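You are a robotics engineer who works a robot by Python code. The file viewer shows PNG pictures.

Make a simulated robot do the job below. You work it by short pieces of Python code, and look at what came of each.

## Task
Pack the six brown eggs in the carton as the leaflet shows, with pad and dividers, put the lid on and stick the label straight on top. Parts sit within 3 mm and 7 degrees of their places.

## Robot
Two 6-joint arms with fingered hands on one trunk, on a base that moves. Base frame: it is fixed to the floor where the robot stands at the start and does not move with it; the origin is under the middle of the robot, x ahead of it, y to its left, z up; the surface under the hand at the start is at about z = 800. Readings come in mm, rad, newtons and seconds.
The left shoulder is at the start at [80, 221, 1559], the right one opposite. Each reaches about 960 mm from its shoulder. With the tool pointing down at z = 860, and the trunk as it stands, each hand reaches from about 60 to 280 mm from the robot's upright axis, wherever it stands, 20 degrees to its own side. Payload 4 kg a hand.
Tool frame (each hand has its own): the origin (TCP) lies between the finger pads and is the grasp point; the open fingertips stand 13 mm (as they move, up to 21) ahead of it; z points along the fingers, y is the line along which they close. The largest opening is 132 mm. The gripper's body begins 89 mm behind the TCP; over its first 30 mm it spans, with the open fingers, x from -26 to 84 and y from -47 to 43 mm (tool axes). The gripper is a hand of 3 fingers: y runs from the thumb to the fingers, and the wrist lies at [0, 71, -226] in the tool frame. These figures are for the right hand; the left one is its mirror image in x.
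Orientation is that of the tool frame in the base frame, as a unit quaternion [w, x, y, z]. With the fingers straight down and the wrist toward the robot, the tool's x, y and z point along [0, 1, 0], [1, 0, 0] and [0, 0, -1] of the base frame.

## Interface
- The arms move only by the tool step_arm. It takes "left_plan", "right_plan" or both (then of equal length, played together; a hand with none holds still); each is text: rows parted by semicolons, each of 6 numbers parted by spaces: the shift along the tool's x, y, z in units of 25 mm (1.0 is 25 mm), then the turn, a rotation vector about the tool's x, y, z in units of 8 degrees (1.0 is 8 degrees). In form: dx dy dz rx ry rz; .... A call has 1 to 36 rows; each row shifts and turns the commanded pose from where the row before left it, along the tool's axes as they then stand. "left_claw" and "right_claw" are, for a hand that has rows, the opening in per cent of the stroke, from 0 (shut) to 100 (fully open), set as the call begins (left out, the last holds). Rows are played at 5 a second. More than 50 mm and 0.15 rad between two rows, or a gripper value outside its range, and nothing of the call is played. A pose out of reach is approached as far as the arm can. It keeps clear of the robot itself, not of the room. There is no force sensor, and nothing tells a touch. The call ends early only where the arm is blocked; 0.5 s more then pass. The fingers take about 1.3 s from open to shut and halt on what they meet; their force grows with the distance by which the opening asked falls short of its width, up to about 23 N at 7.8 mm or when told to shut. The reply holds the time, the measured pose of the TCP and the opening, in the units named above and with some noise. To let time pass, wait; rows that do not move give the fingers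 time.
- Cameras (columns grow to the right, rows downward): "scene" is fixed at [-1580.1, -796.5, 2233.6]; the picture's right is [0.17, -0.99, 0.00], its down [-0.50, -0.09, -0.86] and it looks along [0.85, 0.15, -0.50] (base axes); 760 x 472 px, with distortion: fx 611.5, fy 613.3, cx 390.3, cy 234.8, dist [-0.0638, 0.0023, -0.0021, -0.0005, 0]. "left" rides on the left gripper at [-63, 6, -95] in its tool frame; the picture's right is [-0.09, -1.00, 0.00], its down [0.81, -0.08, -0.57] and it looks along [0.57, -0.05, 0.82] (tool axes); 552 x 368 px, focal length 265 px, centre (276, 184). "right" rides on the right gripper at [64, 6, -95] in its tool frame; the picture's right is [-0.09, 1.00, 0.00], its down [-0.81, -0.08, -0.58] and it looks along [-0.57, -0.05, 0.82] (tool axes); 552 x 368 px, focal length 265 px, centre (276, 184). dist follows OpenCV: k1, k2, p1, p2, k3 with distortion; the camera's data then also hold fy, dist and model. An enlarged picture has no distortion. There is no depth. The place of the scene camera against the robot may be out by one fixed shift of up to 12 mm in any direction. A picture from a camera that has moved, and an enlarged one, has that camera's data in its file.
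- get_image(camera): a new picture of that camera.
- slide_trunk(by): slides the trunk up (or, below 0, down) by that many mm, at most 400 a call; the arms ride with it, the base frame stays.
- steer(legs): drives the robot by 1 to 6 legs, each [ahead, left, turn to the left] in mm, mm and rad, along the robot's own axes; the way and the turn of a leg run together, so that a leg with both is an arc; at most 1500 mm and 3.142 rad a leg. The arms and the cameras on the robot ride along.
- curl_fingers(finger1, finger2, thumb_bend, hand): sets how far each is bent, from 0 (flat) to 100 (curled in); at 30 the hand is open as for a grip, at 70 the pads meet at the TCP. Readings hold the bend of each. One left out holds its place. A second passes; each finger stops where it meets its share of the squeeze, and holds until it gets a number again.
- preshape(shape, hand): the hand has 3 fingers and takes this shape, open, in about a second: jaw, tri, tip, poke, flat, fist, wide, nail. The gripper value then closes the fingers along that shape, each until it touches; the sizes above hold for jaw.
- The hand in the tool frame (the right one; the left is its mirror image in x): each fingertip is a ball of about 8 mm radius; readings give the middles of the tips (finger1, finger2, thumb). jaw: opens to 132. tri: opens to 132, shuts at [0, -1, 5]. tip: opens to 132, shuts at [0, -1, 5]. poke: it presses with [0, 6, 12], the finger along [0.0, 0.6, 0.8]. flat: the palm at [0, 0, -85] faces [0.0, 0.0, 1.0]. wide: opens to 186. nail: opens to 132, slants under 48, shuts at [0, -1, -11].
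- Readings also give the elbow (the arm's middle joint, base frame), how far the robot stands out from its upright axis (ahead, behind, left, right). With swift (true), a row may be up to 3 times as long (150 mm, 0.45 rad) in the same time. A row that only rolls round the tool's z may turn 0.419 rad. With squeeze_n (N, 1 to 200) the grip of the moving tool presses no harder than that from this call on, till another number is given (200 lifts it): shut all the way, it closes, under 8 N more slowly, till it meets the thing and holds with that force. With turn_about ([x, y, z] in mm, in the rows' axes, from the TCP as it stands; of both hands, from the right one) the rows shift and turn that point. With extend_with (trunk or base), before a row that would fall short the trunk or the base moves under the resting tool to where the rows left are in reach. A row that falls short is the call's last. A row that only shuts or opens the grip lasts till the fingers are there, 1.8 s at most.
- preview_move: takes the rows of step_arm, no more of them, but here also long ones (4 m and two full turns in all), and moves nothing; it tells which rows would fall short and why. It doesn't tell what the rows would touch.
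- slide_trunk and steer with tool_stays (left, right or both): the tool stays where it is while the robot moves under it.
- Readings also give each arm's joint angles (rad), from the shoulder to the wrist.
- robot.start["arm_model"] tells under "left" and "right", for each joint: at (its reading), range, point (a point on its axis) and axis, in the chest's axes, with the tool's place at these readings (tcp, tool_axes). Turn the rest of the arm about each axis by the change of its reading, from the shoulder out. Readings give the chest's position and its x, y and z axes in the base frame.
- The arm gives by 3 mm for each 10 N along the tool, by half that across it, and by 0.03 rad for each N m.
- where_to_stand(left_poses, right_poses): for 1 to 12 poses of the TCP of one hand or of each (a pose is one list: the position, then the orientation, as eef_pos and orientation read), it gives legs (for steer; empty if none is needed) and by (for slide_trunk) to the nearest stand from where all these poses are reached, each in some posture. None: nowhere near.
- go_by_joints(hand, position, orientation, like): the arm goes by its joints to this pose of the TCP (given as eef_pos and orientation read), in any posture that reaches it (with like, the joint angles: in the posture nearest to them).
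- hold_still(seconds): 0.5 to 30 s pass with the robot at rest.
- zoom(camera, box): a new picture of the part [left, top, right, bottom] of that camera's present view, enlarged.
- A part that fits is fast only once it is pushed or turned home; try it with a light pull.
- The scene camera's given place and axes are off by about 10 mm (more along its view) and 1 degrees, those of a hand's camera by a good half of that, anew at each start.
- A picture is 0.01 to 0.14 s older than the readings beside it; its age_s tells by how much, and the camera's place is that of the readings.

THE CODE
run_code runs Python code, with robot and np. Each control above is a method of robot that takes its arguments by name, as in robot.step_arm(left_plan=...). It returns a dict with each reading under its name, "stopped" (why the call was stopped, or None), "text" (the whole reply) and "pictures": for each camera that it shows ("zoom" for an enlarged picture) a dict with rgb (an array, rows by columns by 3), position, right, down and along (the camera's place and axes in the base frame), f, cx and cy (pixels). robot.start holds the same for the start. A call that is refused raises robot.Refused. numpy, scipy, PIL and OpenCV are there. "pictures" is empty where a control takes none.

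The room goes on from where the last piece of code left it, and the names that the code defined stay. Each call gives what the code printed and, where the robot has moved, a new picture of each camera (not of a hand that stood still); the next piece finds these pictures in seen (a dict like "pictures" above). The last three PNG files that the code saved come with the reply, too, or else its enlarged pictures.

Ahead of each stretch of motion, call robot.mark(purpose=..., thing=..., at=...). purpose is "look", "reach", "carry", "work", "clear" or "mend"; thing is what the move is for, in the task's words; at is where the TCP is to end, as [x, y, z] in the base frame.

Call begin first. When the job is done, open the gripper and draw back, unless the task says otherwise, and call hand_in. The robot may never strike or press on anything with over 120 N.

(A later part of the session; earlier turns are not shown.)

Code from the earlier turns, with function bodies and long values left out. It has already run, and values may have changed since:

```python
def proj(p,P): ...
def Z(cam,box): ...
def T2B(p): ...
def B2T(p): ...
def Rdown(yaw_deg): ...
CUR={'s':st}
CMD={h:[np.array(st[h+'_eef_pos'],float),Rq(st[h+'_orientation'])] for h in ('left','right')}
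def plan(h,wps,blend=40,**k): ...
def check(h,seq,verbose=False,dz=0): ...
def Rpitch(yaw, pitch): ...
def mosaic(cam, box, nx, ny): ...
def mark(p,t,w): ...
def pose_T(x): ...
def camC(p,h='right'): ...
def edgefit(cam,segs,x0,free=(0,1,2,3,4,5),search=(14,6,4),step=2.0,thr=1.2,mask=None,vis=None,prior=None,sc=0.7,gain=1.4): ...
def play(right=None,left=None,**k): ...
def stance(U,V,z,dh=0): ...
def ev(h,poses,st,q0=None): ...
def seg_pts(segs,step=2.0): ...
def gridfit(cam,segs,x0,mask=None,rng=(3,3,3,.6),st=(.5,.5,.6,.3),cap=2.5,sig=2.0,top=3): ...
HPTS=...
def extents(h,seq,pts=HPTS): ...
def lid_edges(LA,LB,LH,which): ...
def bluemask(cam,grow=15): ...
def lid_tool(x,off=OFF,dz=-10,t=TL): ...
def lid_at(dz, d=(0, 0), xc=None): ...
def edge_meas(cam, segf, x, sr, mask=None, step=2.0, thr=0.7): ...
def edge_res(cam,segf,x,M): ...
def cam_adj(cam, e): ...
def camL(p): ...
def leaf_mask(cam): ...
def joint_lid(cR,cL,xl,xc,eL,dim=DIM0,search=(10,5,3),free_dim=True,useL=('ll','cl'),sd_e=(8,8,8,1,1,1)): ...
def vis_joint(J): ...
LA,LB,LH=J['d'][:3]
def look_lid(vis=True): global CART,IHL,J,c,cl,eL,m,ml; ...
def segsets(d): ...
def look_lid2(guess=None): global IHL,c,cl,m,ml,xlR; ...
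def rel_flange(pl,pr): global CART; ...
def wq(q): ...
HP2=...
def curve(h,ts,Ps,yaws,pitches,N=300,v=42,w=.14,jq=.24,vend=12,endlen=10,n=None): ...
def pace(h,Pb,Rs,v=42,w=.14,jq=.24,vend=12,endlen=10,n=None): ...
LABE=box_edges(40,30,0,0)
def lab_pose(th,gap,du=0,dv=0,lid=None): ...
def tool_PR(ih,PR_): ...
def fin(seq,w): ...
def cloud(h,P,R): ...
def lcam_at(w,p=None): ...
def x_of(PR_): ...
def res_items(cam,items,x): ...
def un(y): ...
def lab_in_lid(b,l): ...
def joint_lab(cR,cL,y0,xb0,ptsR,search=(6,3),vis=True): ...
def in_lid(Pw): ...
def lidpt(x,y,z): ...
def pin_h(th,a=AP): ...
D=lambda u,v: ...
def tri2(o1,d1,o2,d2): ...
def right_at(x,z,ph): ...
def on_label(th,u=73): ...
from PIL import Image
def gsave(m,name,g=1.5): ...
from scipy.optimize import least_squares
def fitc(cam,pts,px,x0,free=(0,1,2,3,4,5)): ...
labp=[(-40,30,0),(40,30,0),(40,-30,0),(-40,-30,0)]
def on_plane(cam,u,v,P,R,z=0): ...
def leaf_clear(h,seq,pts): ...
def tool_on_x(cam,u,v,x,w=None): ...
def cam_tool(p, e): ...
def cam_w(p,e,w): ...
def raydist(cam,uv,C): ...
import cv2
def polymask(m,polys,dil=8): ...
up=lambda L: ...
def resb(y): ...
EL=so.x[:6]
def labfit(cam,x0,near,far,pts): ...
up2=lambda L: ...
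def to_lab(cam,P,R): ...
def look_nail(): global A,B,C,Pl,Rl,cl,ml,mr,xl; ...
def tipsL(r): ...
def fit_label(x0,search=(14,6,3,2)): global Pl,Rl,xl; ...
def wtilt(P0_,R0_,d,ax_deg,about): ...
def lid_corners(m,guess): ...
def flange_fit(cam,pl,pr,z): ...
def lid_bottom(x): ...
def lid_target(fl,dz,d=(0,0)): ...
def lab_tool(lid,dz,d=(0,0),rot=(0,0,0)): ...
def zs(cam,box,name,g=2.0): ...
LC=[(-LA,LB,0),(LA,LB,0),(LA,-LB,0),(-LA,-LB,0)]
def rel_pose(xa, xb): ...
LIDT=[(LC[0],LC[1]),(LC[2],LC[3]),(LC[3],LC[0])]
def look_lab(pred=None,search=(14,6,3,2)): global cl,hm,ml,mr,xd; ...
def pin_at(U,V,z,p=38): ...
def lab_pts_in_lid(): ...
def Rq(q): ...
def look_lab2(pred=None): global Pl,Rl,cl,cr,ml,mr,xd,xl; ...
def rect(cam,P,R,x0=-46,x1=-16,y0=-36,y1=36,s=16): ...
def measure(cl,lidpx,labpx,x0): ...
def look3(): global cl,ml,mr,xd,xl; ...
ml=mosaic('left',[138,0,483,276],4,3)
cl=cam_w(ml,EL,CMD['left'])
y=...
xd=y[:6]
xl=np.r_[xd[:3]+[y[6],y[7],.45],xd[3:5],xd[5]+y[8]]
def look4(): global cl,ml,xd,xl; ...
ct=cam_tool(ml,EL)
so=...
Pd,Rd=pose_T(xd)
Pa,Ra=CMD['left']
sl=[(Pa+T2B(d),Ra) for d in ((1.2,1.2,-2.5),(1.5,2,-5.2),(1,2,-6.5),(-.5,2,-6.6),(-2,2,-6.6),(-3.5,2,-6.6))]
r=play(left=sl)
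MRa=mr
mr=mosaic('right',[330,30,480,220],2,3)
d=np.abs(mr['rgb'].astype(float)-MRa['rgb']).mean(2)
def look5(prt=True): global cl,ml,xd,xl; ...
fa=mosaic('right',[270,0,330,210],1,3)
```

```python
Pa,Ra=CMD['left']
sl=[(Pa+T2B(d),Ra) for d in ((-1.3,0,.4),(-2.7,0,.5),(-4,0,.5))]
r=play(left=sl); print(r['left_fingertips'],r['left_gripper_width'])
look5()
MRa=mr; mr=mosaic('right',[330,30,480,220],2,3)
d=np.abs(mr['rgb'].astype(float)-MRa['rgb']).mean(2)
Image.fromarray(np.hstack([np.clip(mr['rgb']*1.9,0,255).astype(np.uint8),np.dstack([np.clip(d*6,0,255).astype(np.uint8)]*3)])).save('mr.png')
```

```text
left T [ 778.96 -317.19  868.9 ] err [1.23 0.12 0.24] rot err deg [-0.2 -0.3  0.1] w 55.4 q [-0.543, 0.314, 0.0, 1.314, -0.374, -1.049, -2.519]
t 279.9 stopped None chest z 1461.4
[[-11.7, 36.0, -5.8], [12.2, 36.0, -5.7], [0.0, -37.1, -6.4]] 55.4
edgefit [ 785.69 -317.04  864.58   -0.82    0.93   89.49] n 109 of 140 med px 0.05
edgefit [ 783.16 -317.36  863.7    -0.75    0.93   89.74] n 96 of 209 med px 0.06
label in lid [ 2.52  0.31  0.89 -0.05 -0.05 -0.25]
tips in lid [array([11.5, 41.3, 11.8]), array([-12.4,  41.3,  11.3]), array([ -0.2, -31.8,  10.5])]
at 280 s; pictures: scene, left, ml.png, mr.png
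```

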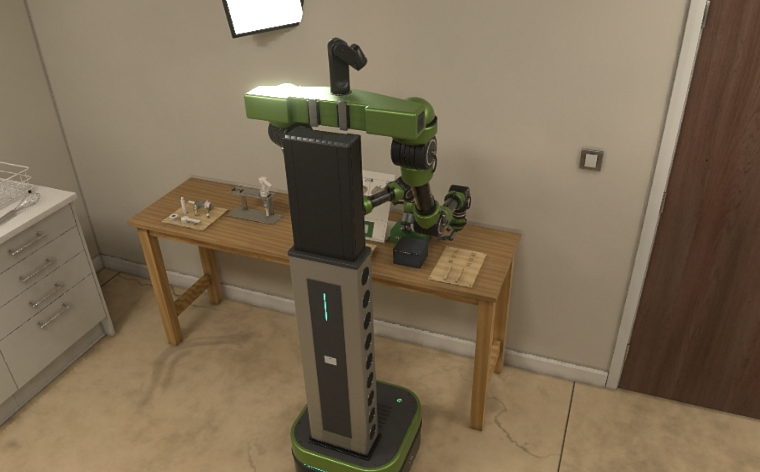

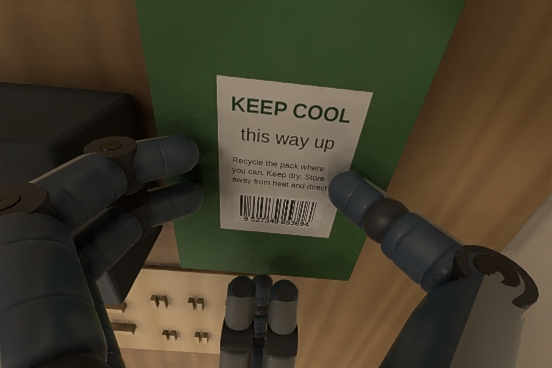

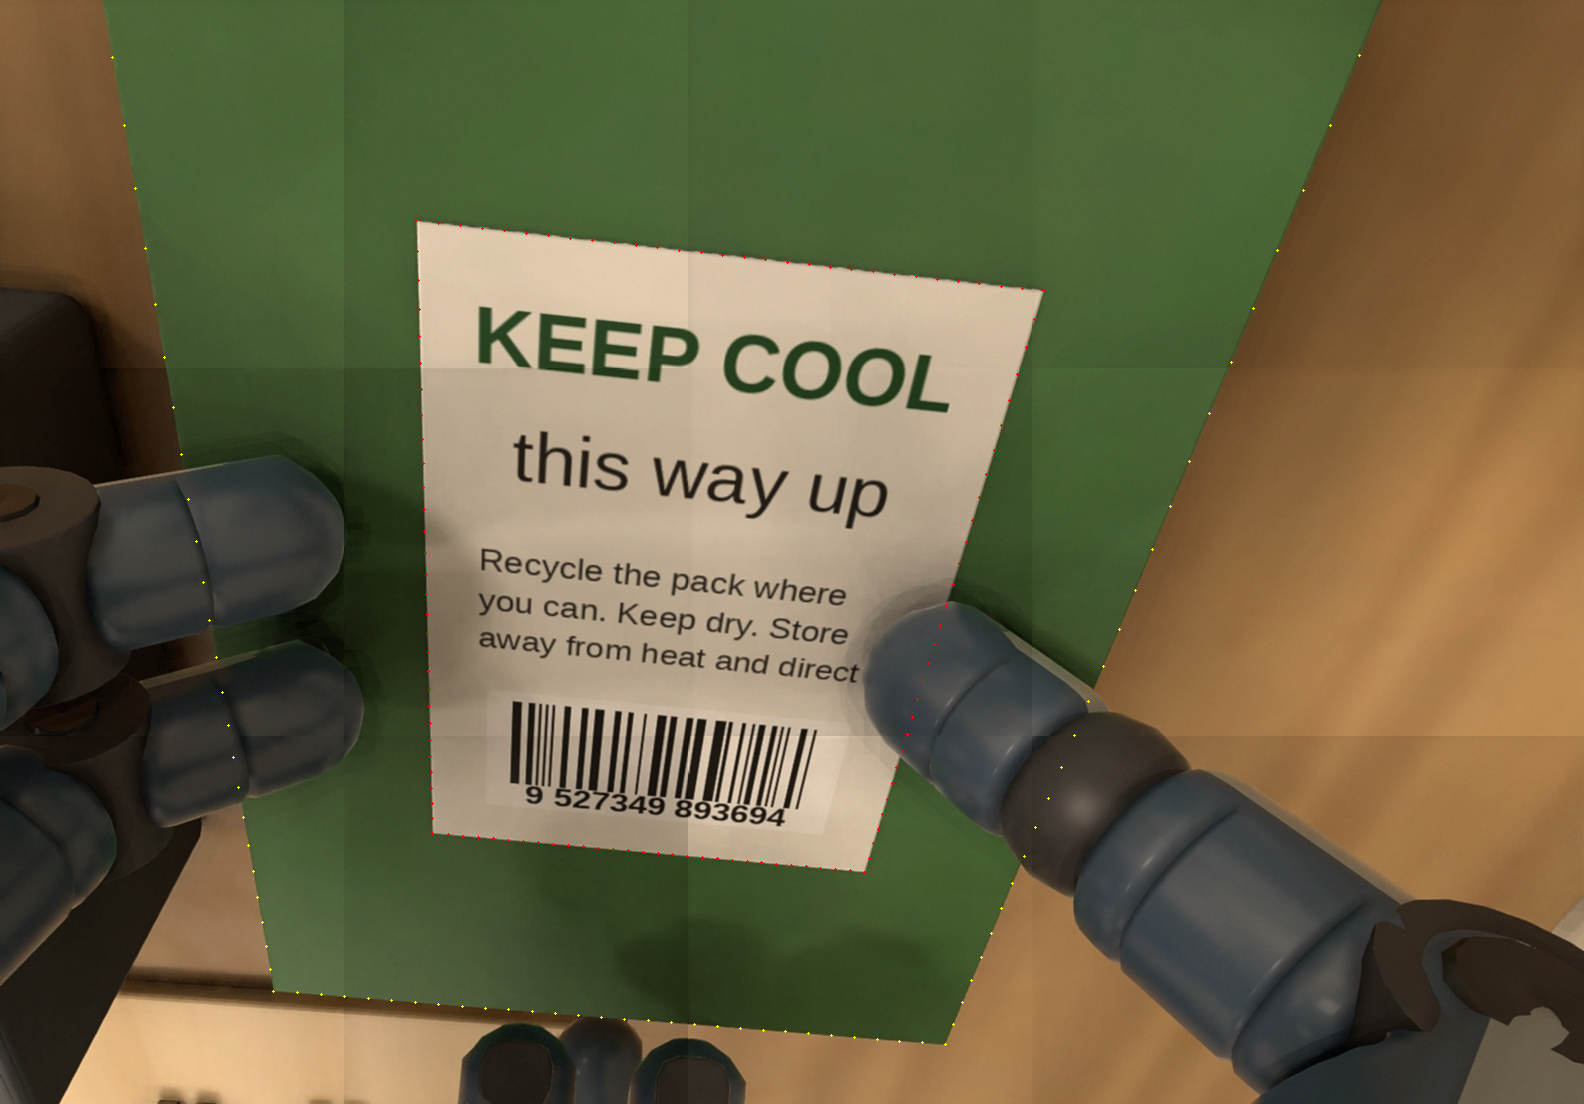

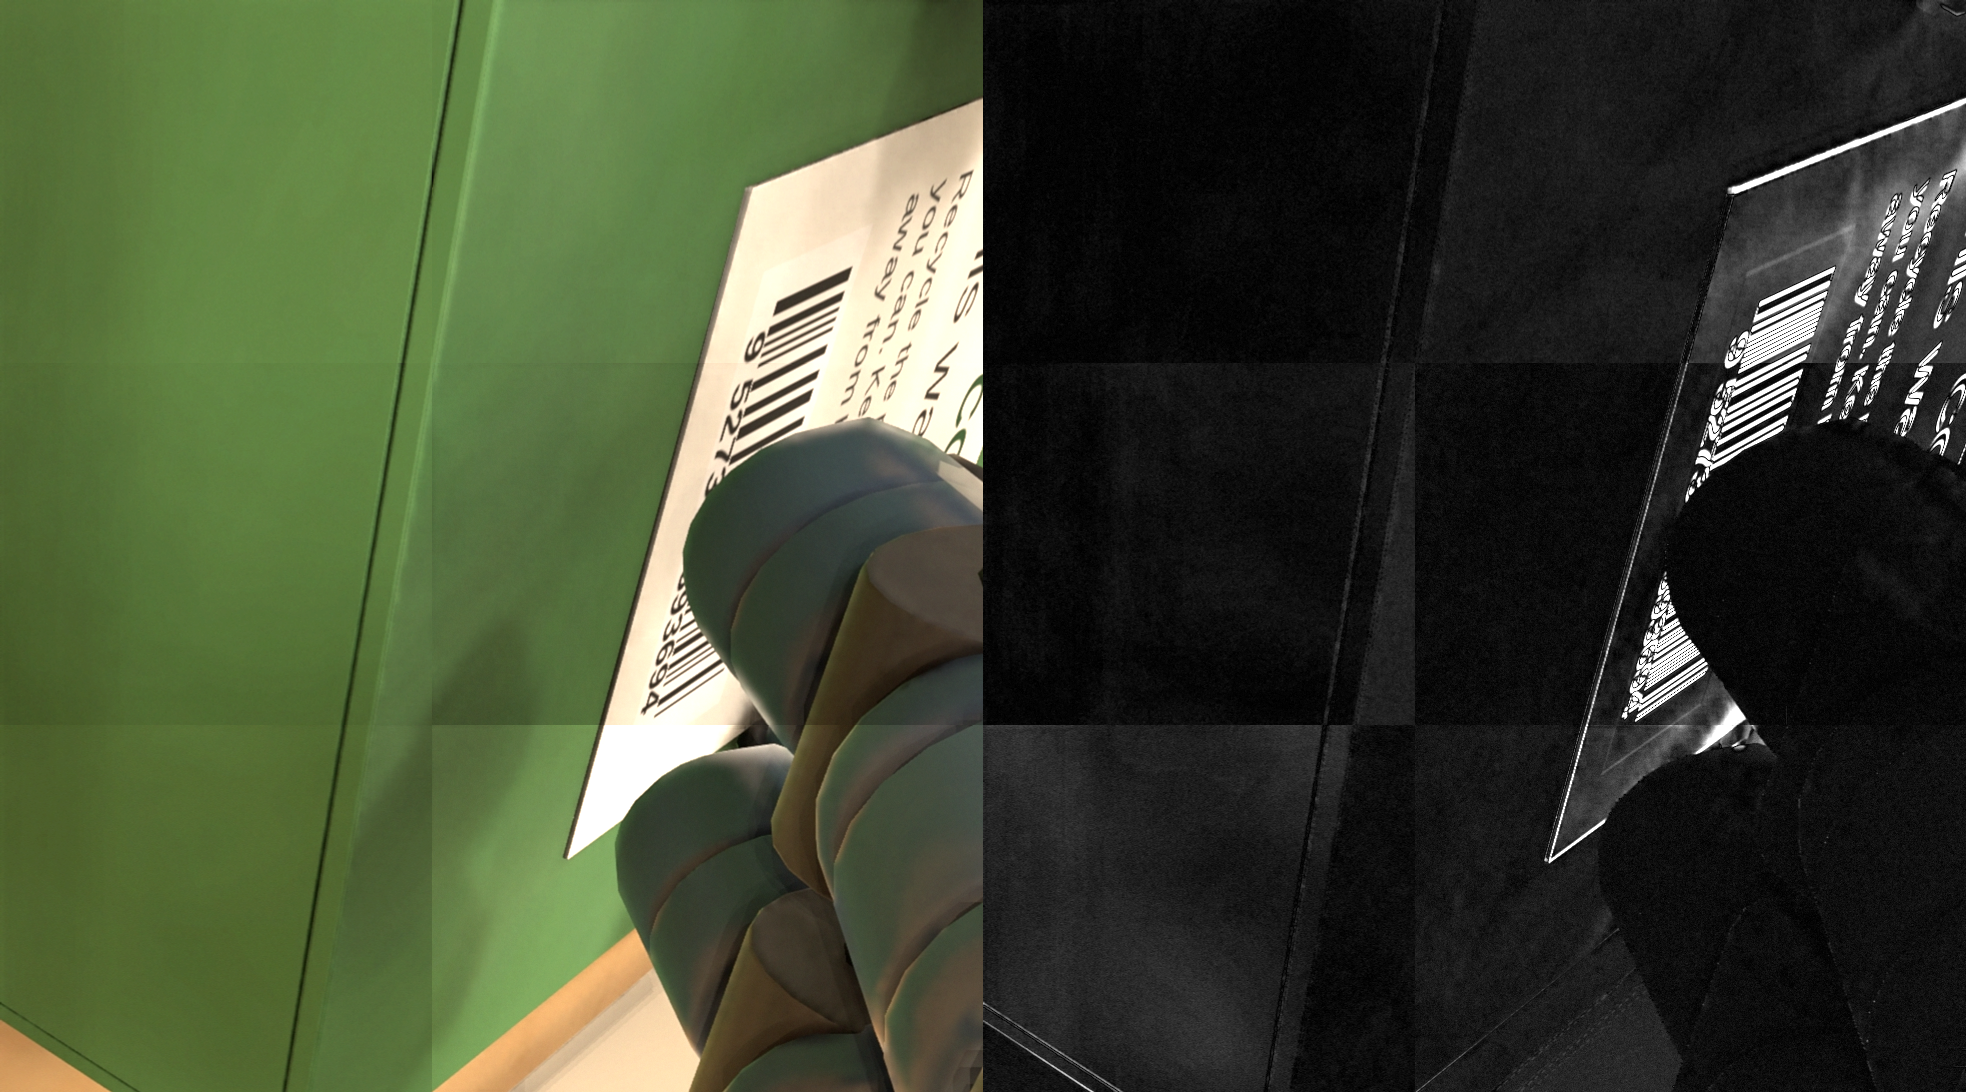

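```python
Pa,Ra=CMD['left']
sl=[(Pa+T2B(d),Ra) for d in ((-1.2,0,0),(-2.5,0,0))]
r=play(left=sl); print(r['left_fingertips'],r['left_gripper_width'])
look5()
MRa=mr; mr=mosaic('right',[330,30,480,220],2,3)
d=np.abs(mr['rgb'].astype(float)-MRa['rgb']).mean(2)
Image.fromarray(np.hstack([np.clip(mr['rgb']*1.9,0,255).astype(np.uint8),np.dstack([np.clip(d*6,0,255).astype(np.uint8)]*3)])).save('mr.png')
fb=mosaic('right',[270,0,330,210],1,3); Image.fromarray(np.clip(np.hstack([fa['rgb'],fb['rgb']])*2.2,0,255).astype(np.uint8)).save('a.png')
```

```text
left T [ 775.08 -316.14  869.6 ] err [-0.15  1.18  0.94] rot err deg [-0.13 -0.21  0.1 ] w 55.2 q [-0.546, 0.307, 0.0, 1.325, -0.374, -1.054, -2.517]
t 280.6 stopped None chest z 1461.4
[[-11.7, 36.0, -5.8], [12.2, 36.0, -5.7], [-0.1, -37.2, -6.4]] 55.2
edgefit [ 783.67 -317.05  864.39   -0.88    0.91   89.53] n 110 of 140 med px 0.05
edgefit [ 781.2  -317.36  863.52   -0.83    0.88   89.79] n 94 of 209 med px 0.06
label in lid [ 2.46  0.3   0.87 -0.05 -0.01 -0.27]
tips in lid [array([11.6, 41.8, 12.1]), array([-12.3,  41.8,  11.5]), array([ -0.1, -31.4,  10.6])]
at 281 s; pictures: scene, ml.png, mr.png, a.png
```

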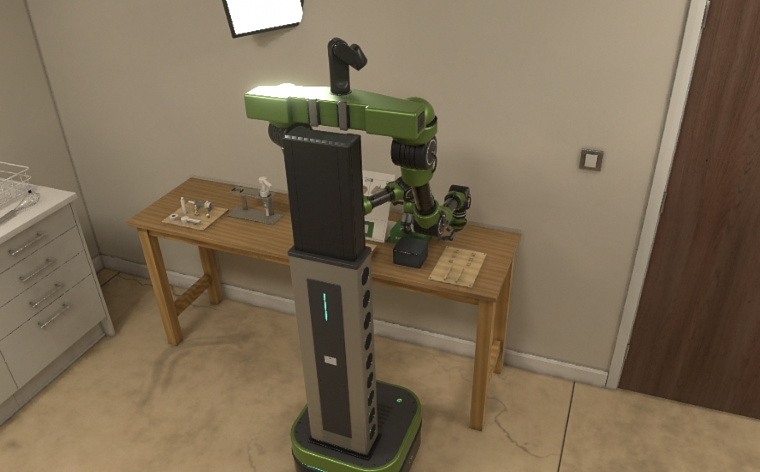

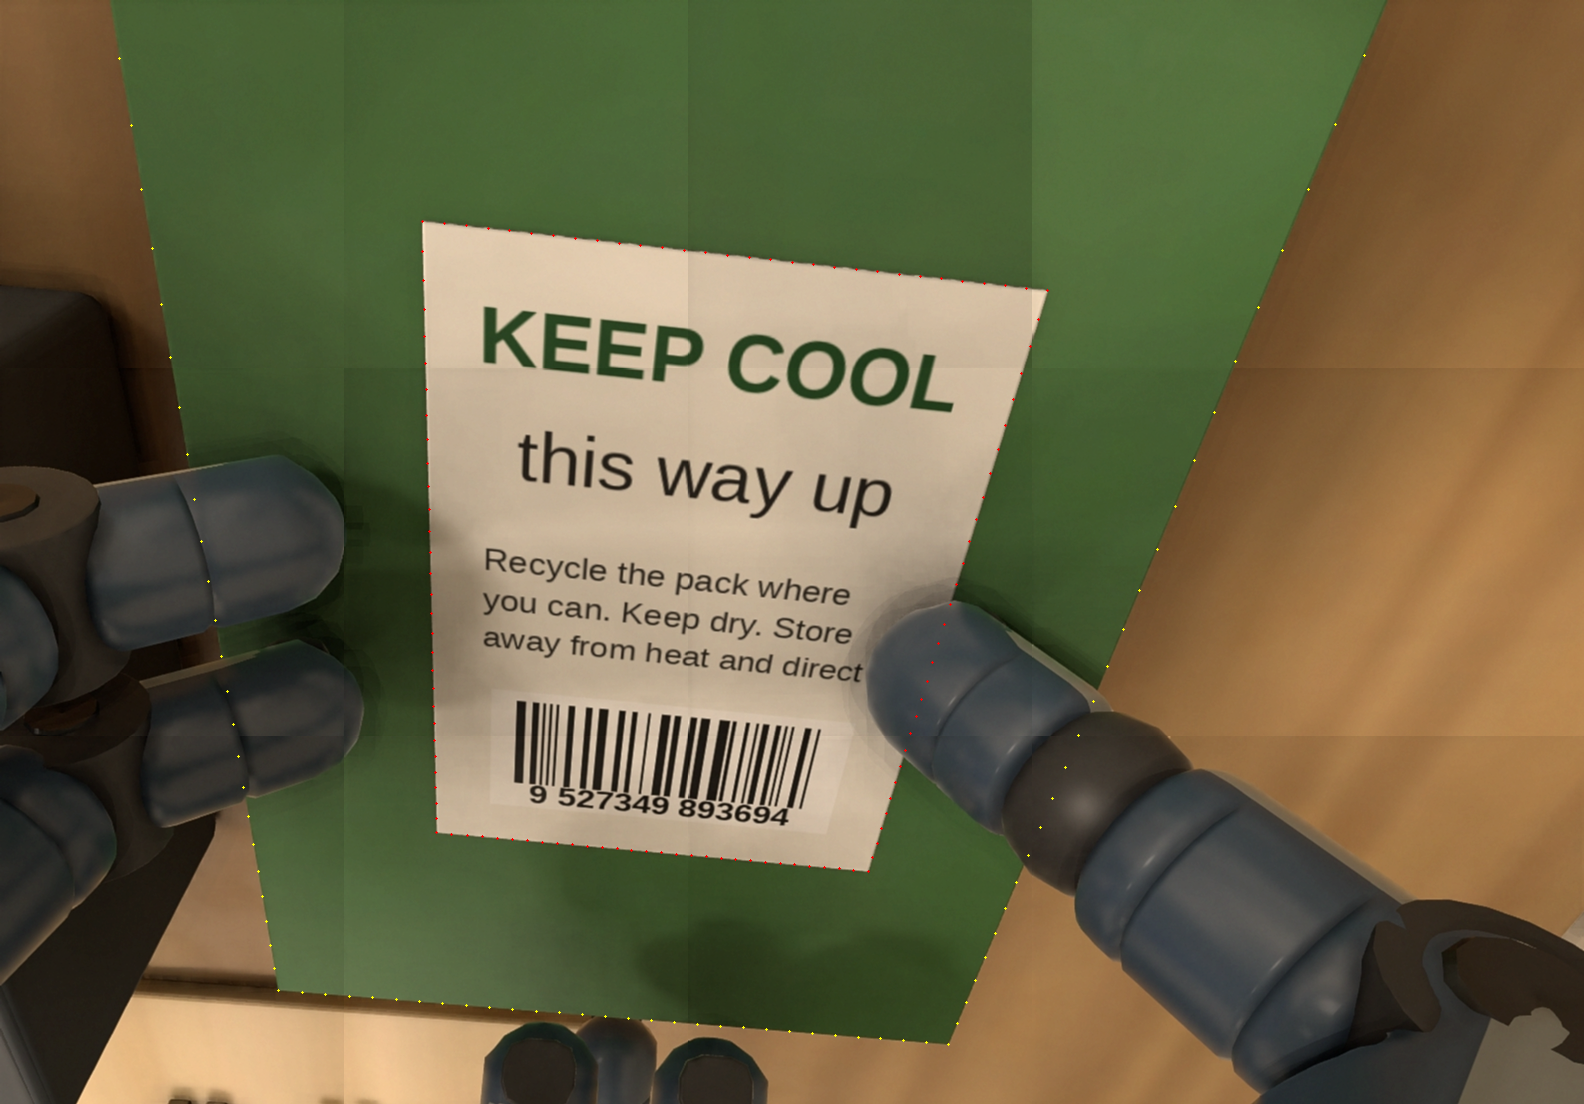

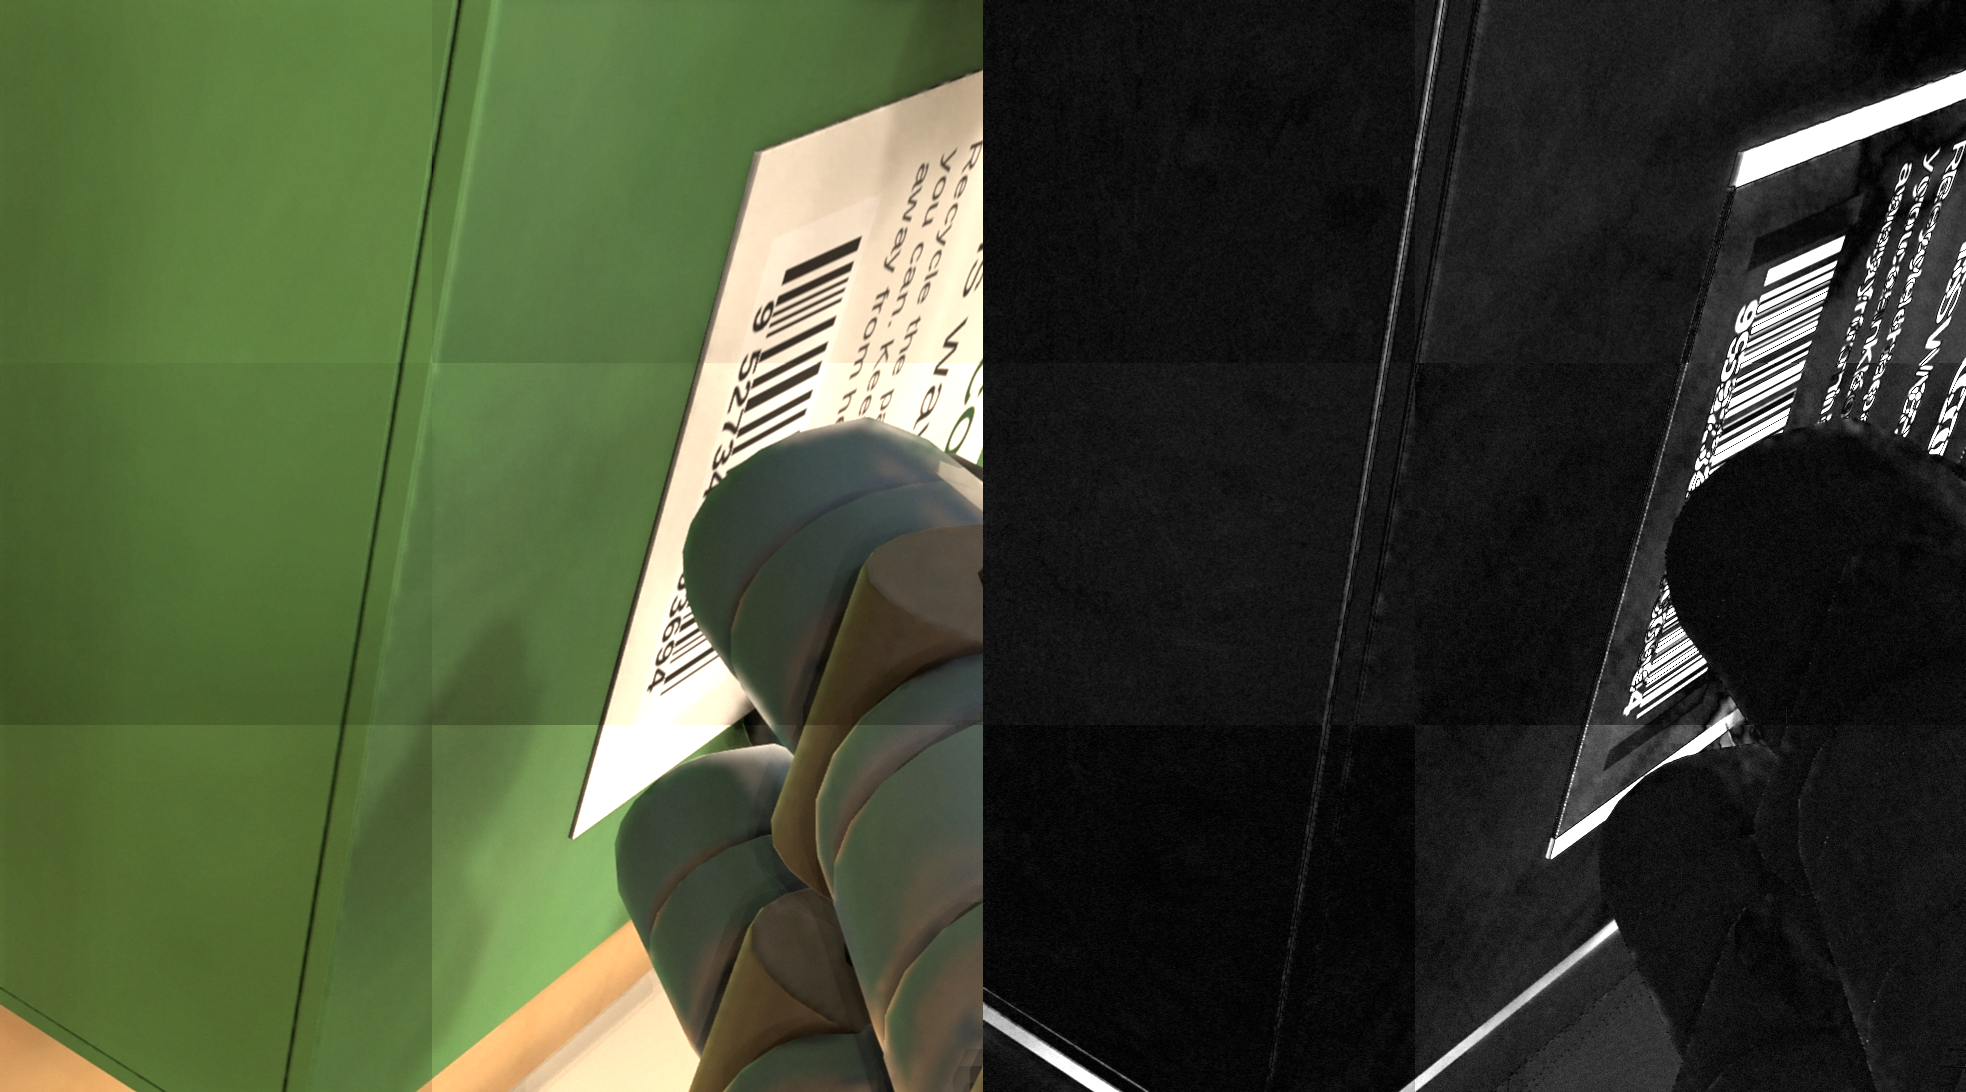

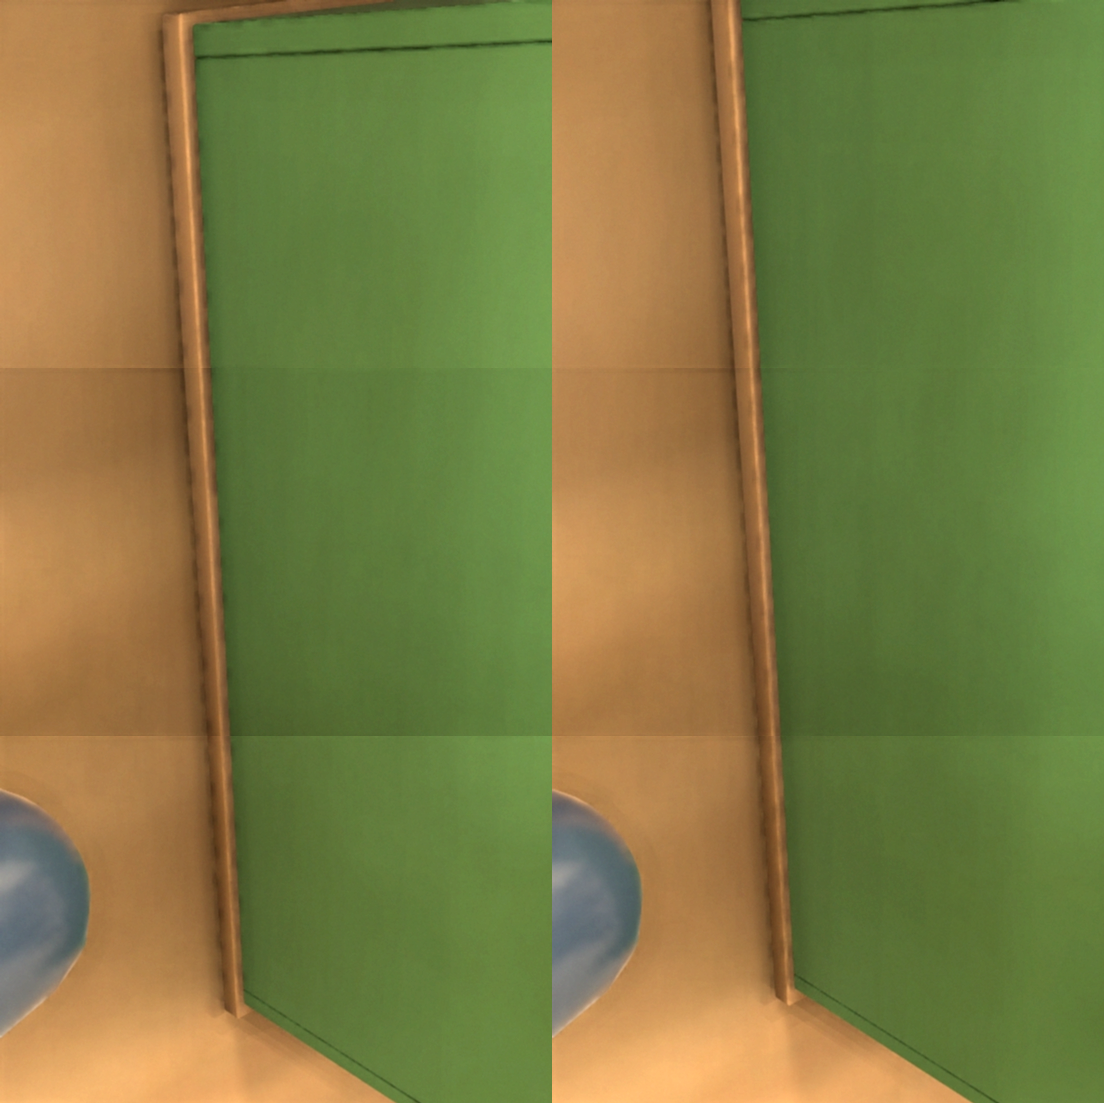

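```python
Pa,Ra=CMD['left']
wp=(T2B((784.8,-319,861.0)),Rdown(-180.3))
mark('work','label',wp)
r=play(left=[(Pa+T2B((2.5,0,2)),Ra),(Pa+T2B((5,-.5,5)),Ra)],quiet=True)
sq=[(wp[0]+[0,0,dz],wp[1]) for dz in (11,8,5,2.5,0.8,0,0)]
print(leaf_clear('left',sq,HP2))
r=play(left=sq,left_claw=23); print(r['left_fingertips'],r['left_gripper_width'])
ml=mosaic('left',[138,20,483,296],4,3); gsave(ml,'ml.png',1.6)
mr=mosaic('right',[400,20,552,220],2,3); gsave(mr,'mr.png',1.9)
```

```text
[16. 16. 16. 16. 16. 16. 16.]
left T [ 782.77 -318.36  862.5 ] err [-2.03  0.64  1.5 ] rot err deg [-0.15 -0.18  0.  ] w 30.0 q [-0.546, 0.321, 0.0, 1.281, -0.4, -1.007, -2.496]
t 283.5 stopped None chest z 1460.0
[[-11.7, 22.9, -11.0], [11.8, 23.2, -10.6], [-0.1, -23.2, -12.8]] 30.0
at 284 s; pictures: scene, left, ml.png, mr.png
```

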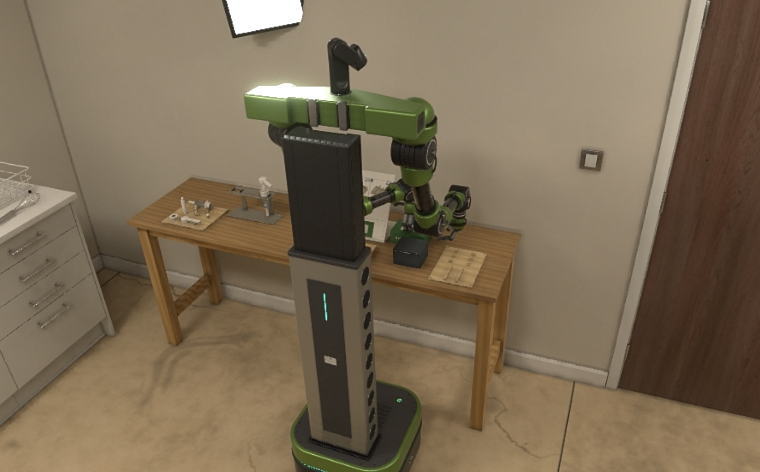

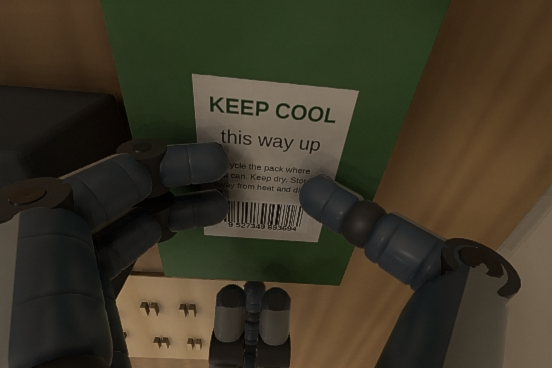

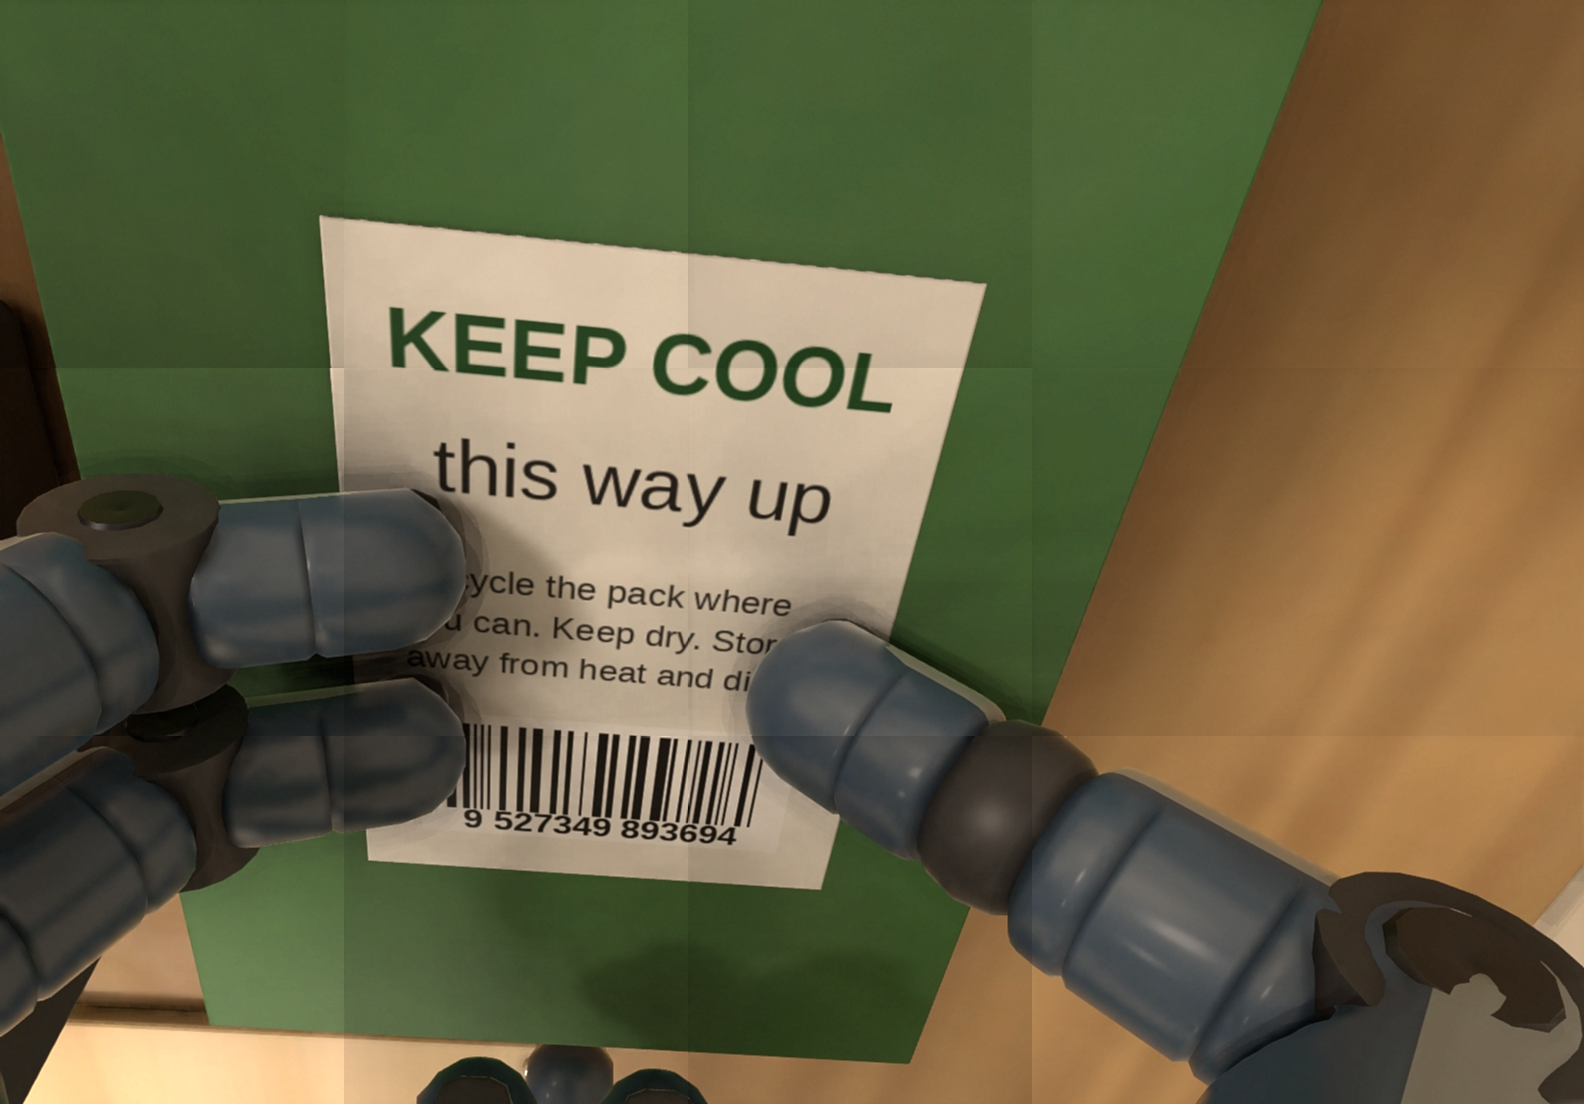

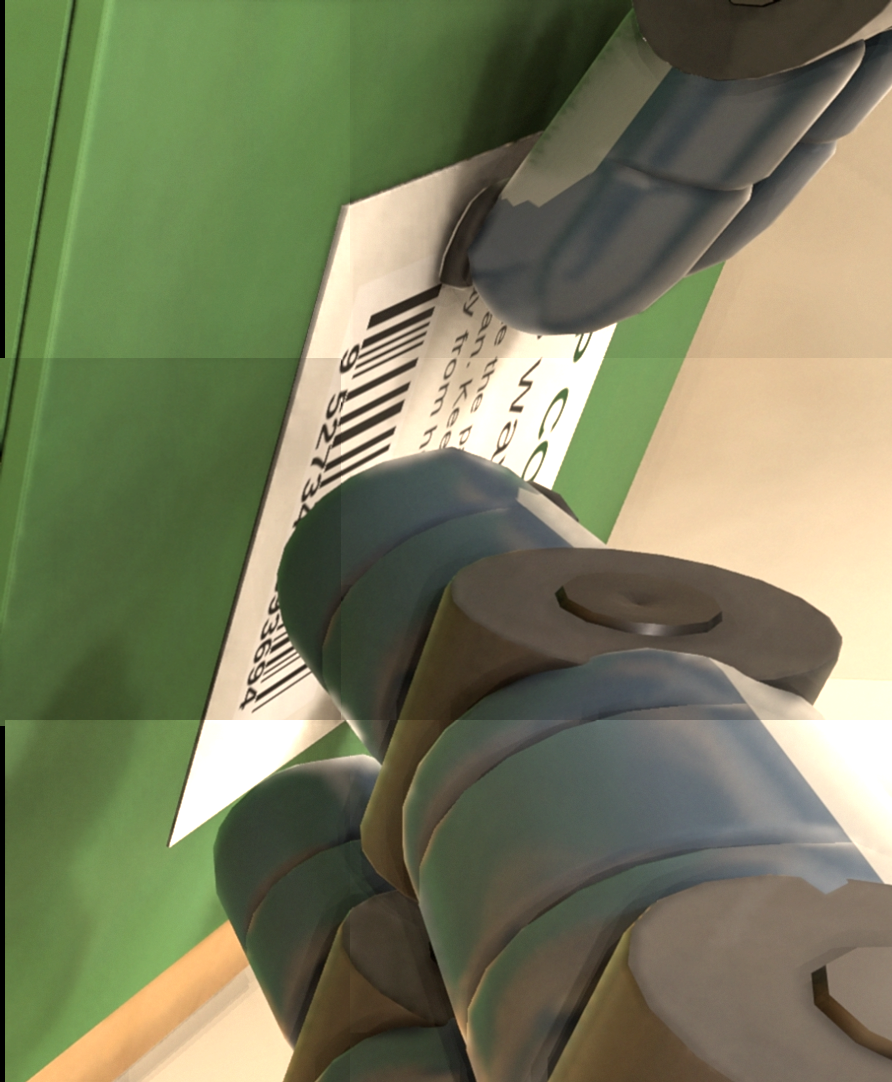

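```python
Pa,Ra=CMD['left']; Pb,Rb=CMD['right']
wl=(T2B((635,-160,965)),Rpitch(-135,17)); wr=(T2B((770,-530,950)),Rpitch(90,45))
s1l=[(Pa+T2B(d),Ra) for d in ((0,0,6),(-2,-2,20),(-8,-4,38))]; s1r=[(Pb+T2B(d),Rb) for d in ((0,-5,8),(-1,-15,26),(-3,-28,48))]
keep=dict(CMD); CMD['left']=list(s1l[-1]); CMD['right']=list(s1r[-1])
sl=curve('left',[0,.35,1],[B2T(s1l[-1][0]),(730,-295,935),B2T(wl[0])],[-180.3,-166,-135],[0,5,17],v=34,vend=14)
sr=plan('right',[wr],n=len(sl),vend=6)
check('left',sl); check('right',sr); print(leaf_clear('left',s1l+sl,HPTS)); print(extents('left',sl)[:,5].round(),extents('right',sr)[:,5].round())
CMD.update(keep)
mark('clear','label',wl)
r=play(left=s1l,right=s1r,quiet=True)
r=play(left=sl,right=sr,left_claw=100,right_claw=100)
ml=mosaic('left',[170,150,400,368],3,3); gsave(ml,'ml.png',1.8)
mr=mosaic('right',[170,0,430,230],3,3); gsave(mr,'mr.png',1.7)
```

```text
left 10 rows; min margin 0.20 max step 0.17 end q [-0.29  0.01  0.    2.01 -0.36 -1.81 -2.2 ]
right 10 rows; min margin 0.19 max step 0.16 end q [ 0.28  0.34  0.    1.45  0.09 -1.82 -1.83]
[16. 18. 25. 33. 57. 32. 14. 27. 35. 51. 63. 68. 71.]
[901. 913. 923. 929. 934. 936. 937. 936. 936. 936.] [844. 855. 864. 869. 872. 876. 879. 883. 886. 887.]
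right T [ 770.65 -528.91  950.8 ] err [0.65 1.09 0.8 ] rot err deg [-0.47 -0.04 -0.02] w 131.8 q [0.278, 0.332, 0.0, 1.477, 0.08, -1.826, -1.822]
left T [ 632.41 -159.04  963.8 ] err [-2.59  0.96 -1.2 ] rot err deg [-0.13 -0.09 -0.18] w 130.9 q [-0.281, -0.007, 0.0, 2.033, -0.356, -1.803, -2.206]
t 287.6 stopped None chest z 1460.0
at 288 s; pictures: scene, right, left, ml.png, mr.png
```

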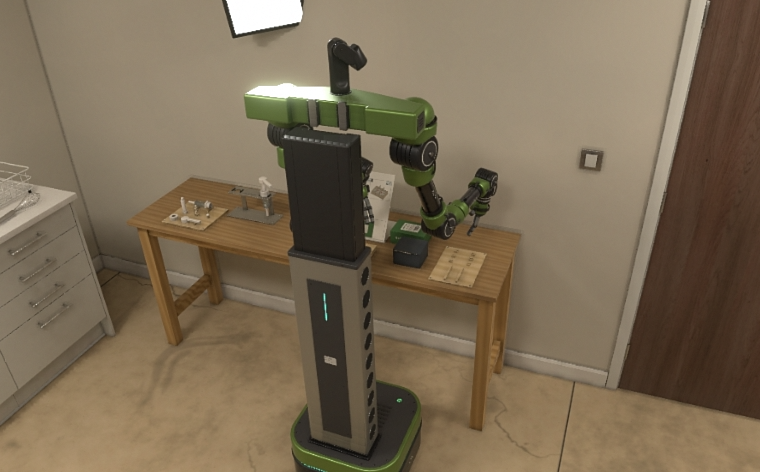

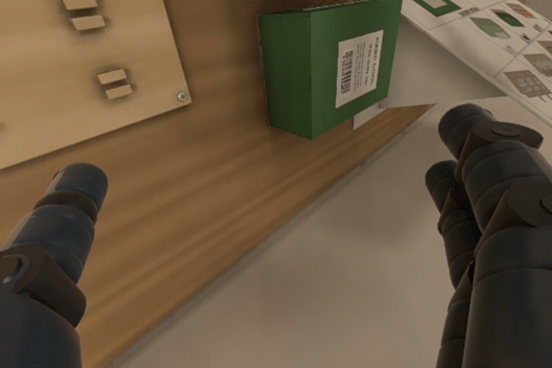

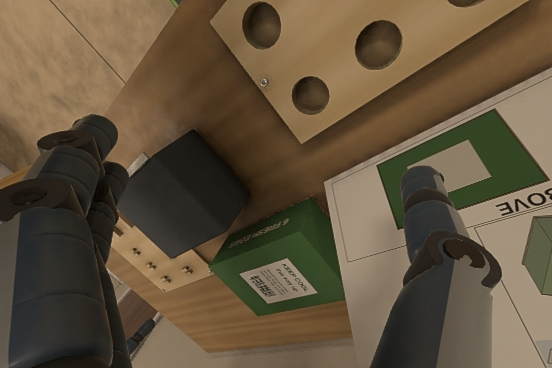

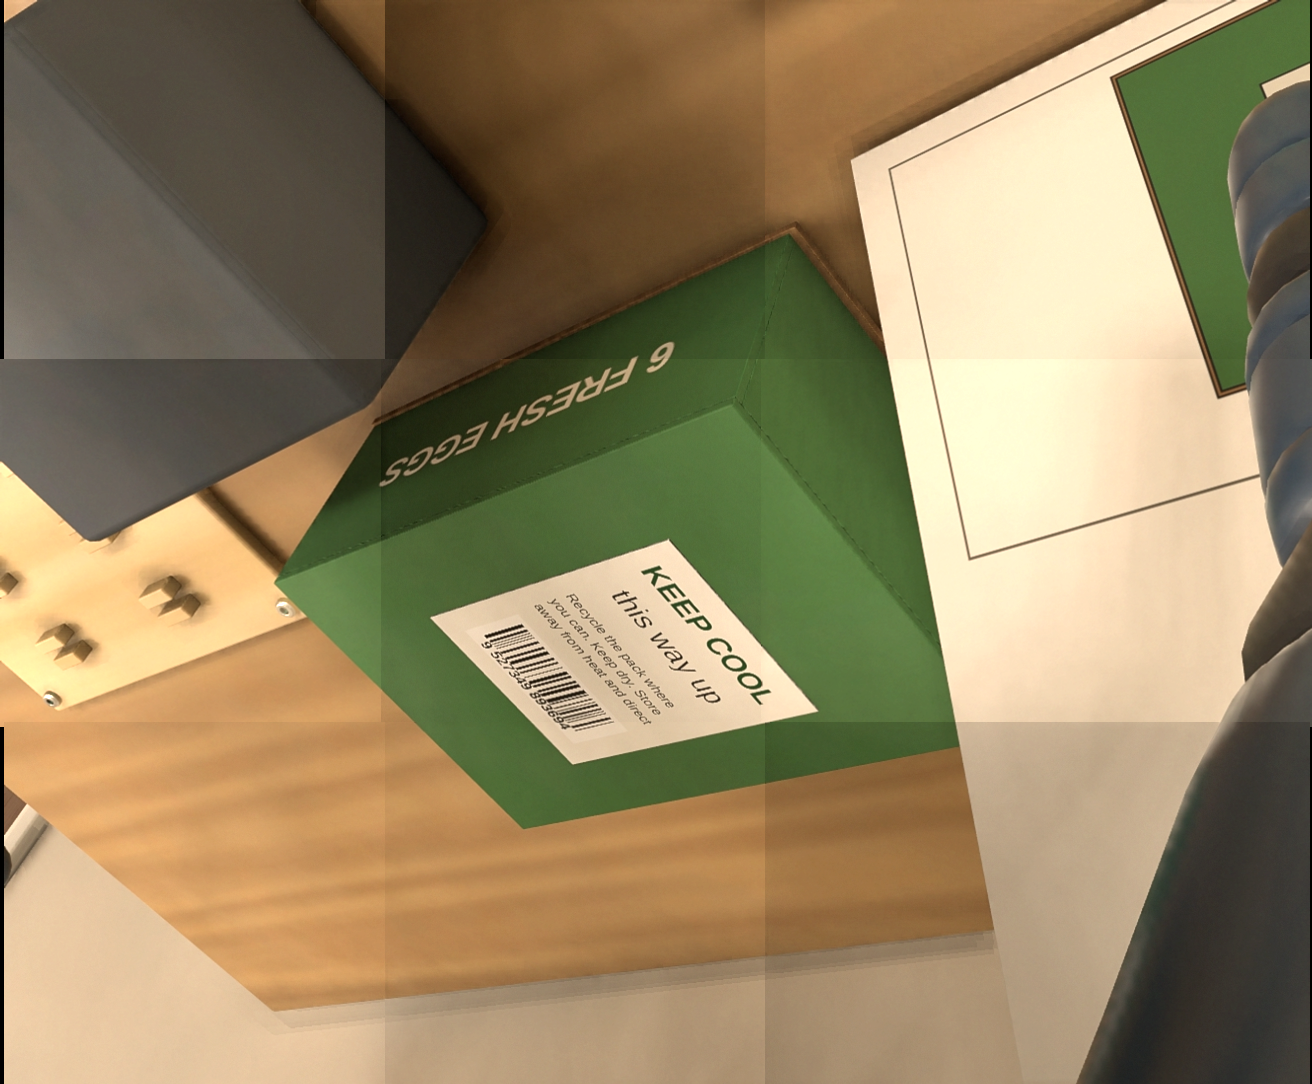

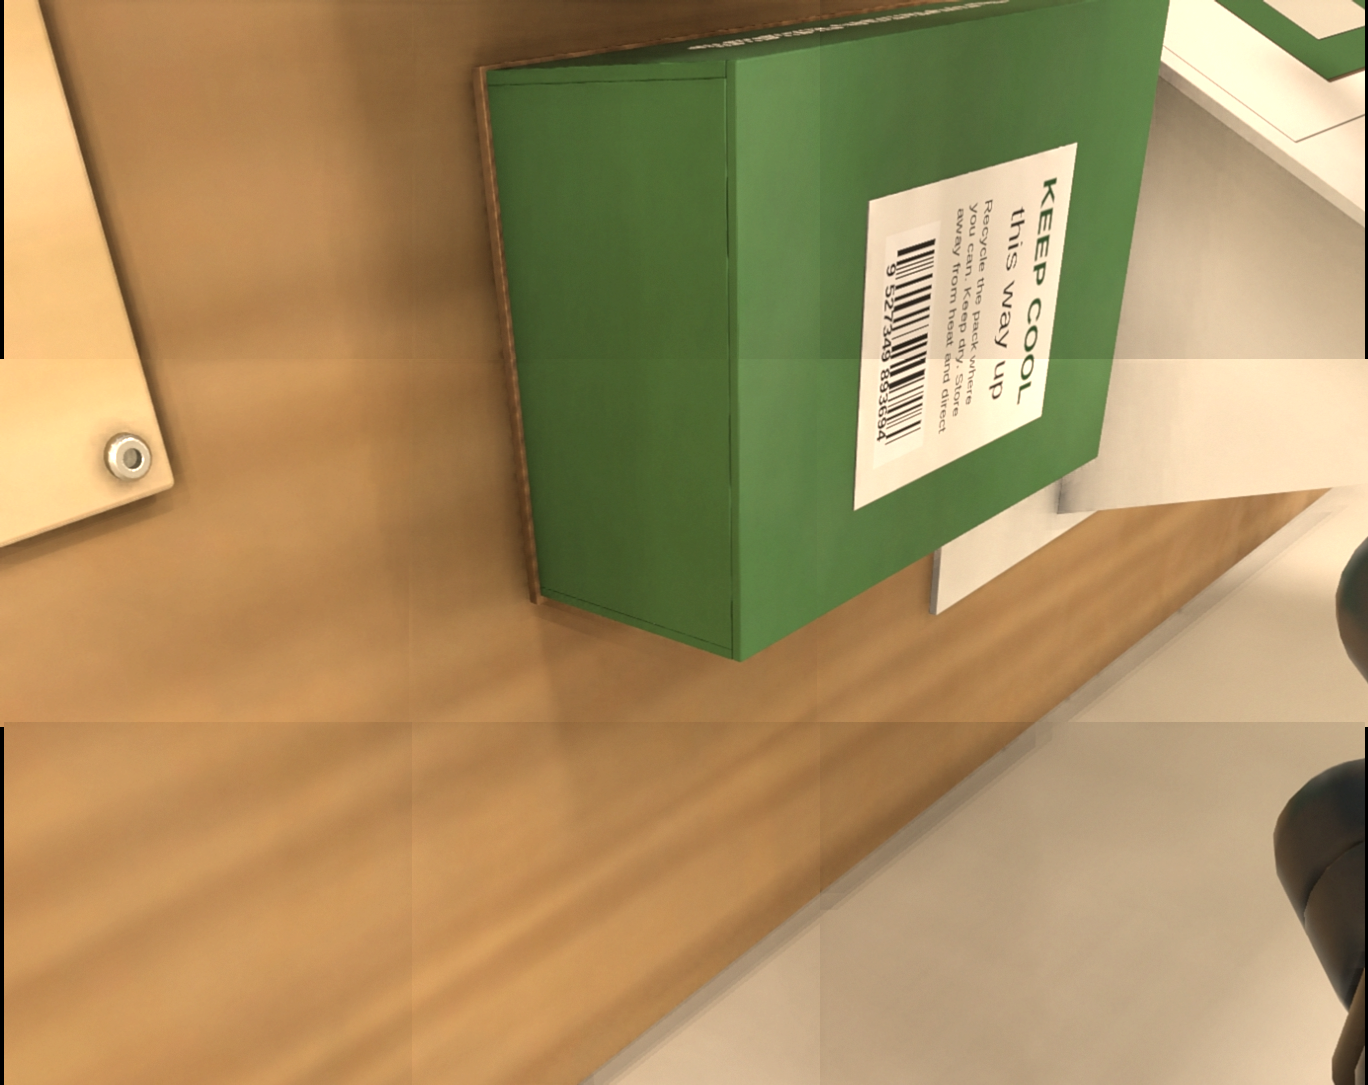

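```python
cr=camC(mr); cl=cam_w(ml,EL,CMD['left'])
y1=measure(cr,[('p',LC[0],(736,58.5)),('p',LC[3],(741,661.5)),('p',LC[2],(1098,457)),('l',LC[1],LC[2],(1169,2)),('l',LC[0],LC[1],(1090,1)),('p',(-LA,LB,-LH),(487,70)),('p',(-LA,-LB,-LH),(542,594))],[('p',labp[0],(870,200)),('p',labp[1],(1077.5,142.5)),('p',labp[2],(1042,416)),('p',labp[3],(855,510))],np.array([782.5,-317.5,865.5,0,0,89.8]))
y2=measure(cl,[('p',LC[0],(275,581)),('p',LC[3],(523,829)),('l',LC[2],LC[3],(955,746.5)),('p',LC[1],(733,404)),('p',(LA,LB,-LH),(790,233))],[('p',labp[0],(430,617)),('p',labp[1],(669,540)),('p',labp[2],(818.5,711)),('p',labp[3],(573,764.5))],np.array([784,-317.5,864,0,0,89.8]))
A=mosaic('right',[248,4,284,28],1,1); B=mosaic('right',[258,114,294,138],1,1)
Image.fromarray(np.clip(np.hstack([A['rgb'],B['rgb']])*2.2,0,255).astype(np.uint8)).resize((1656,552),Image.BICUBIC).save('a.png')
z=Z('scene',[330,170,510,290]); gsave(z,'s.png',1.25)
```

```text
label off (U,V,yaw) [ 2.77  1.04 -0.18] rms 0.77
label off (U,V,yaw) [ 2.99 -0.16 -0.3 ] rms 0.74
at 288 s; pictures: a.png, s.png
```

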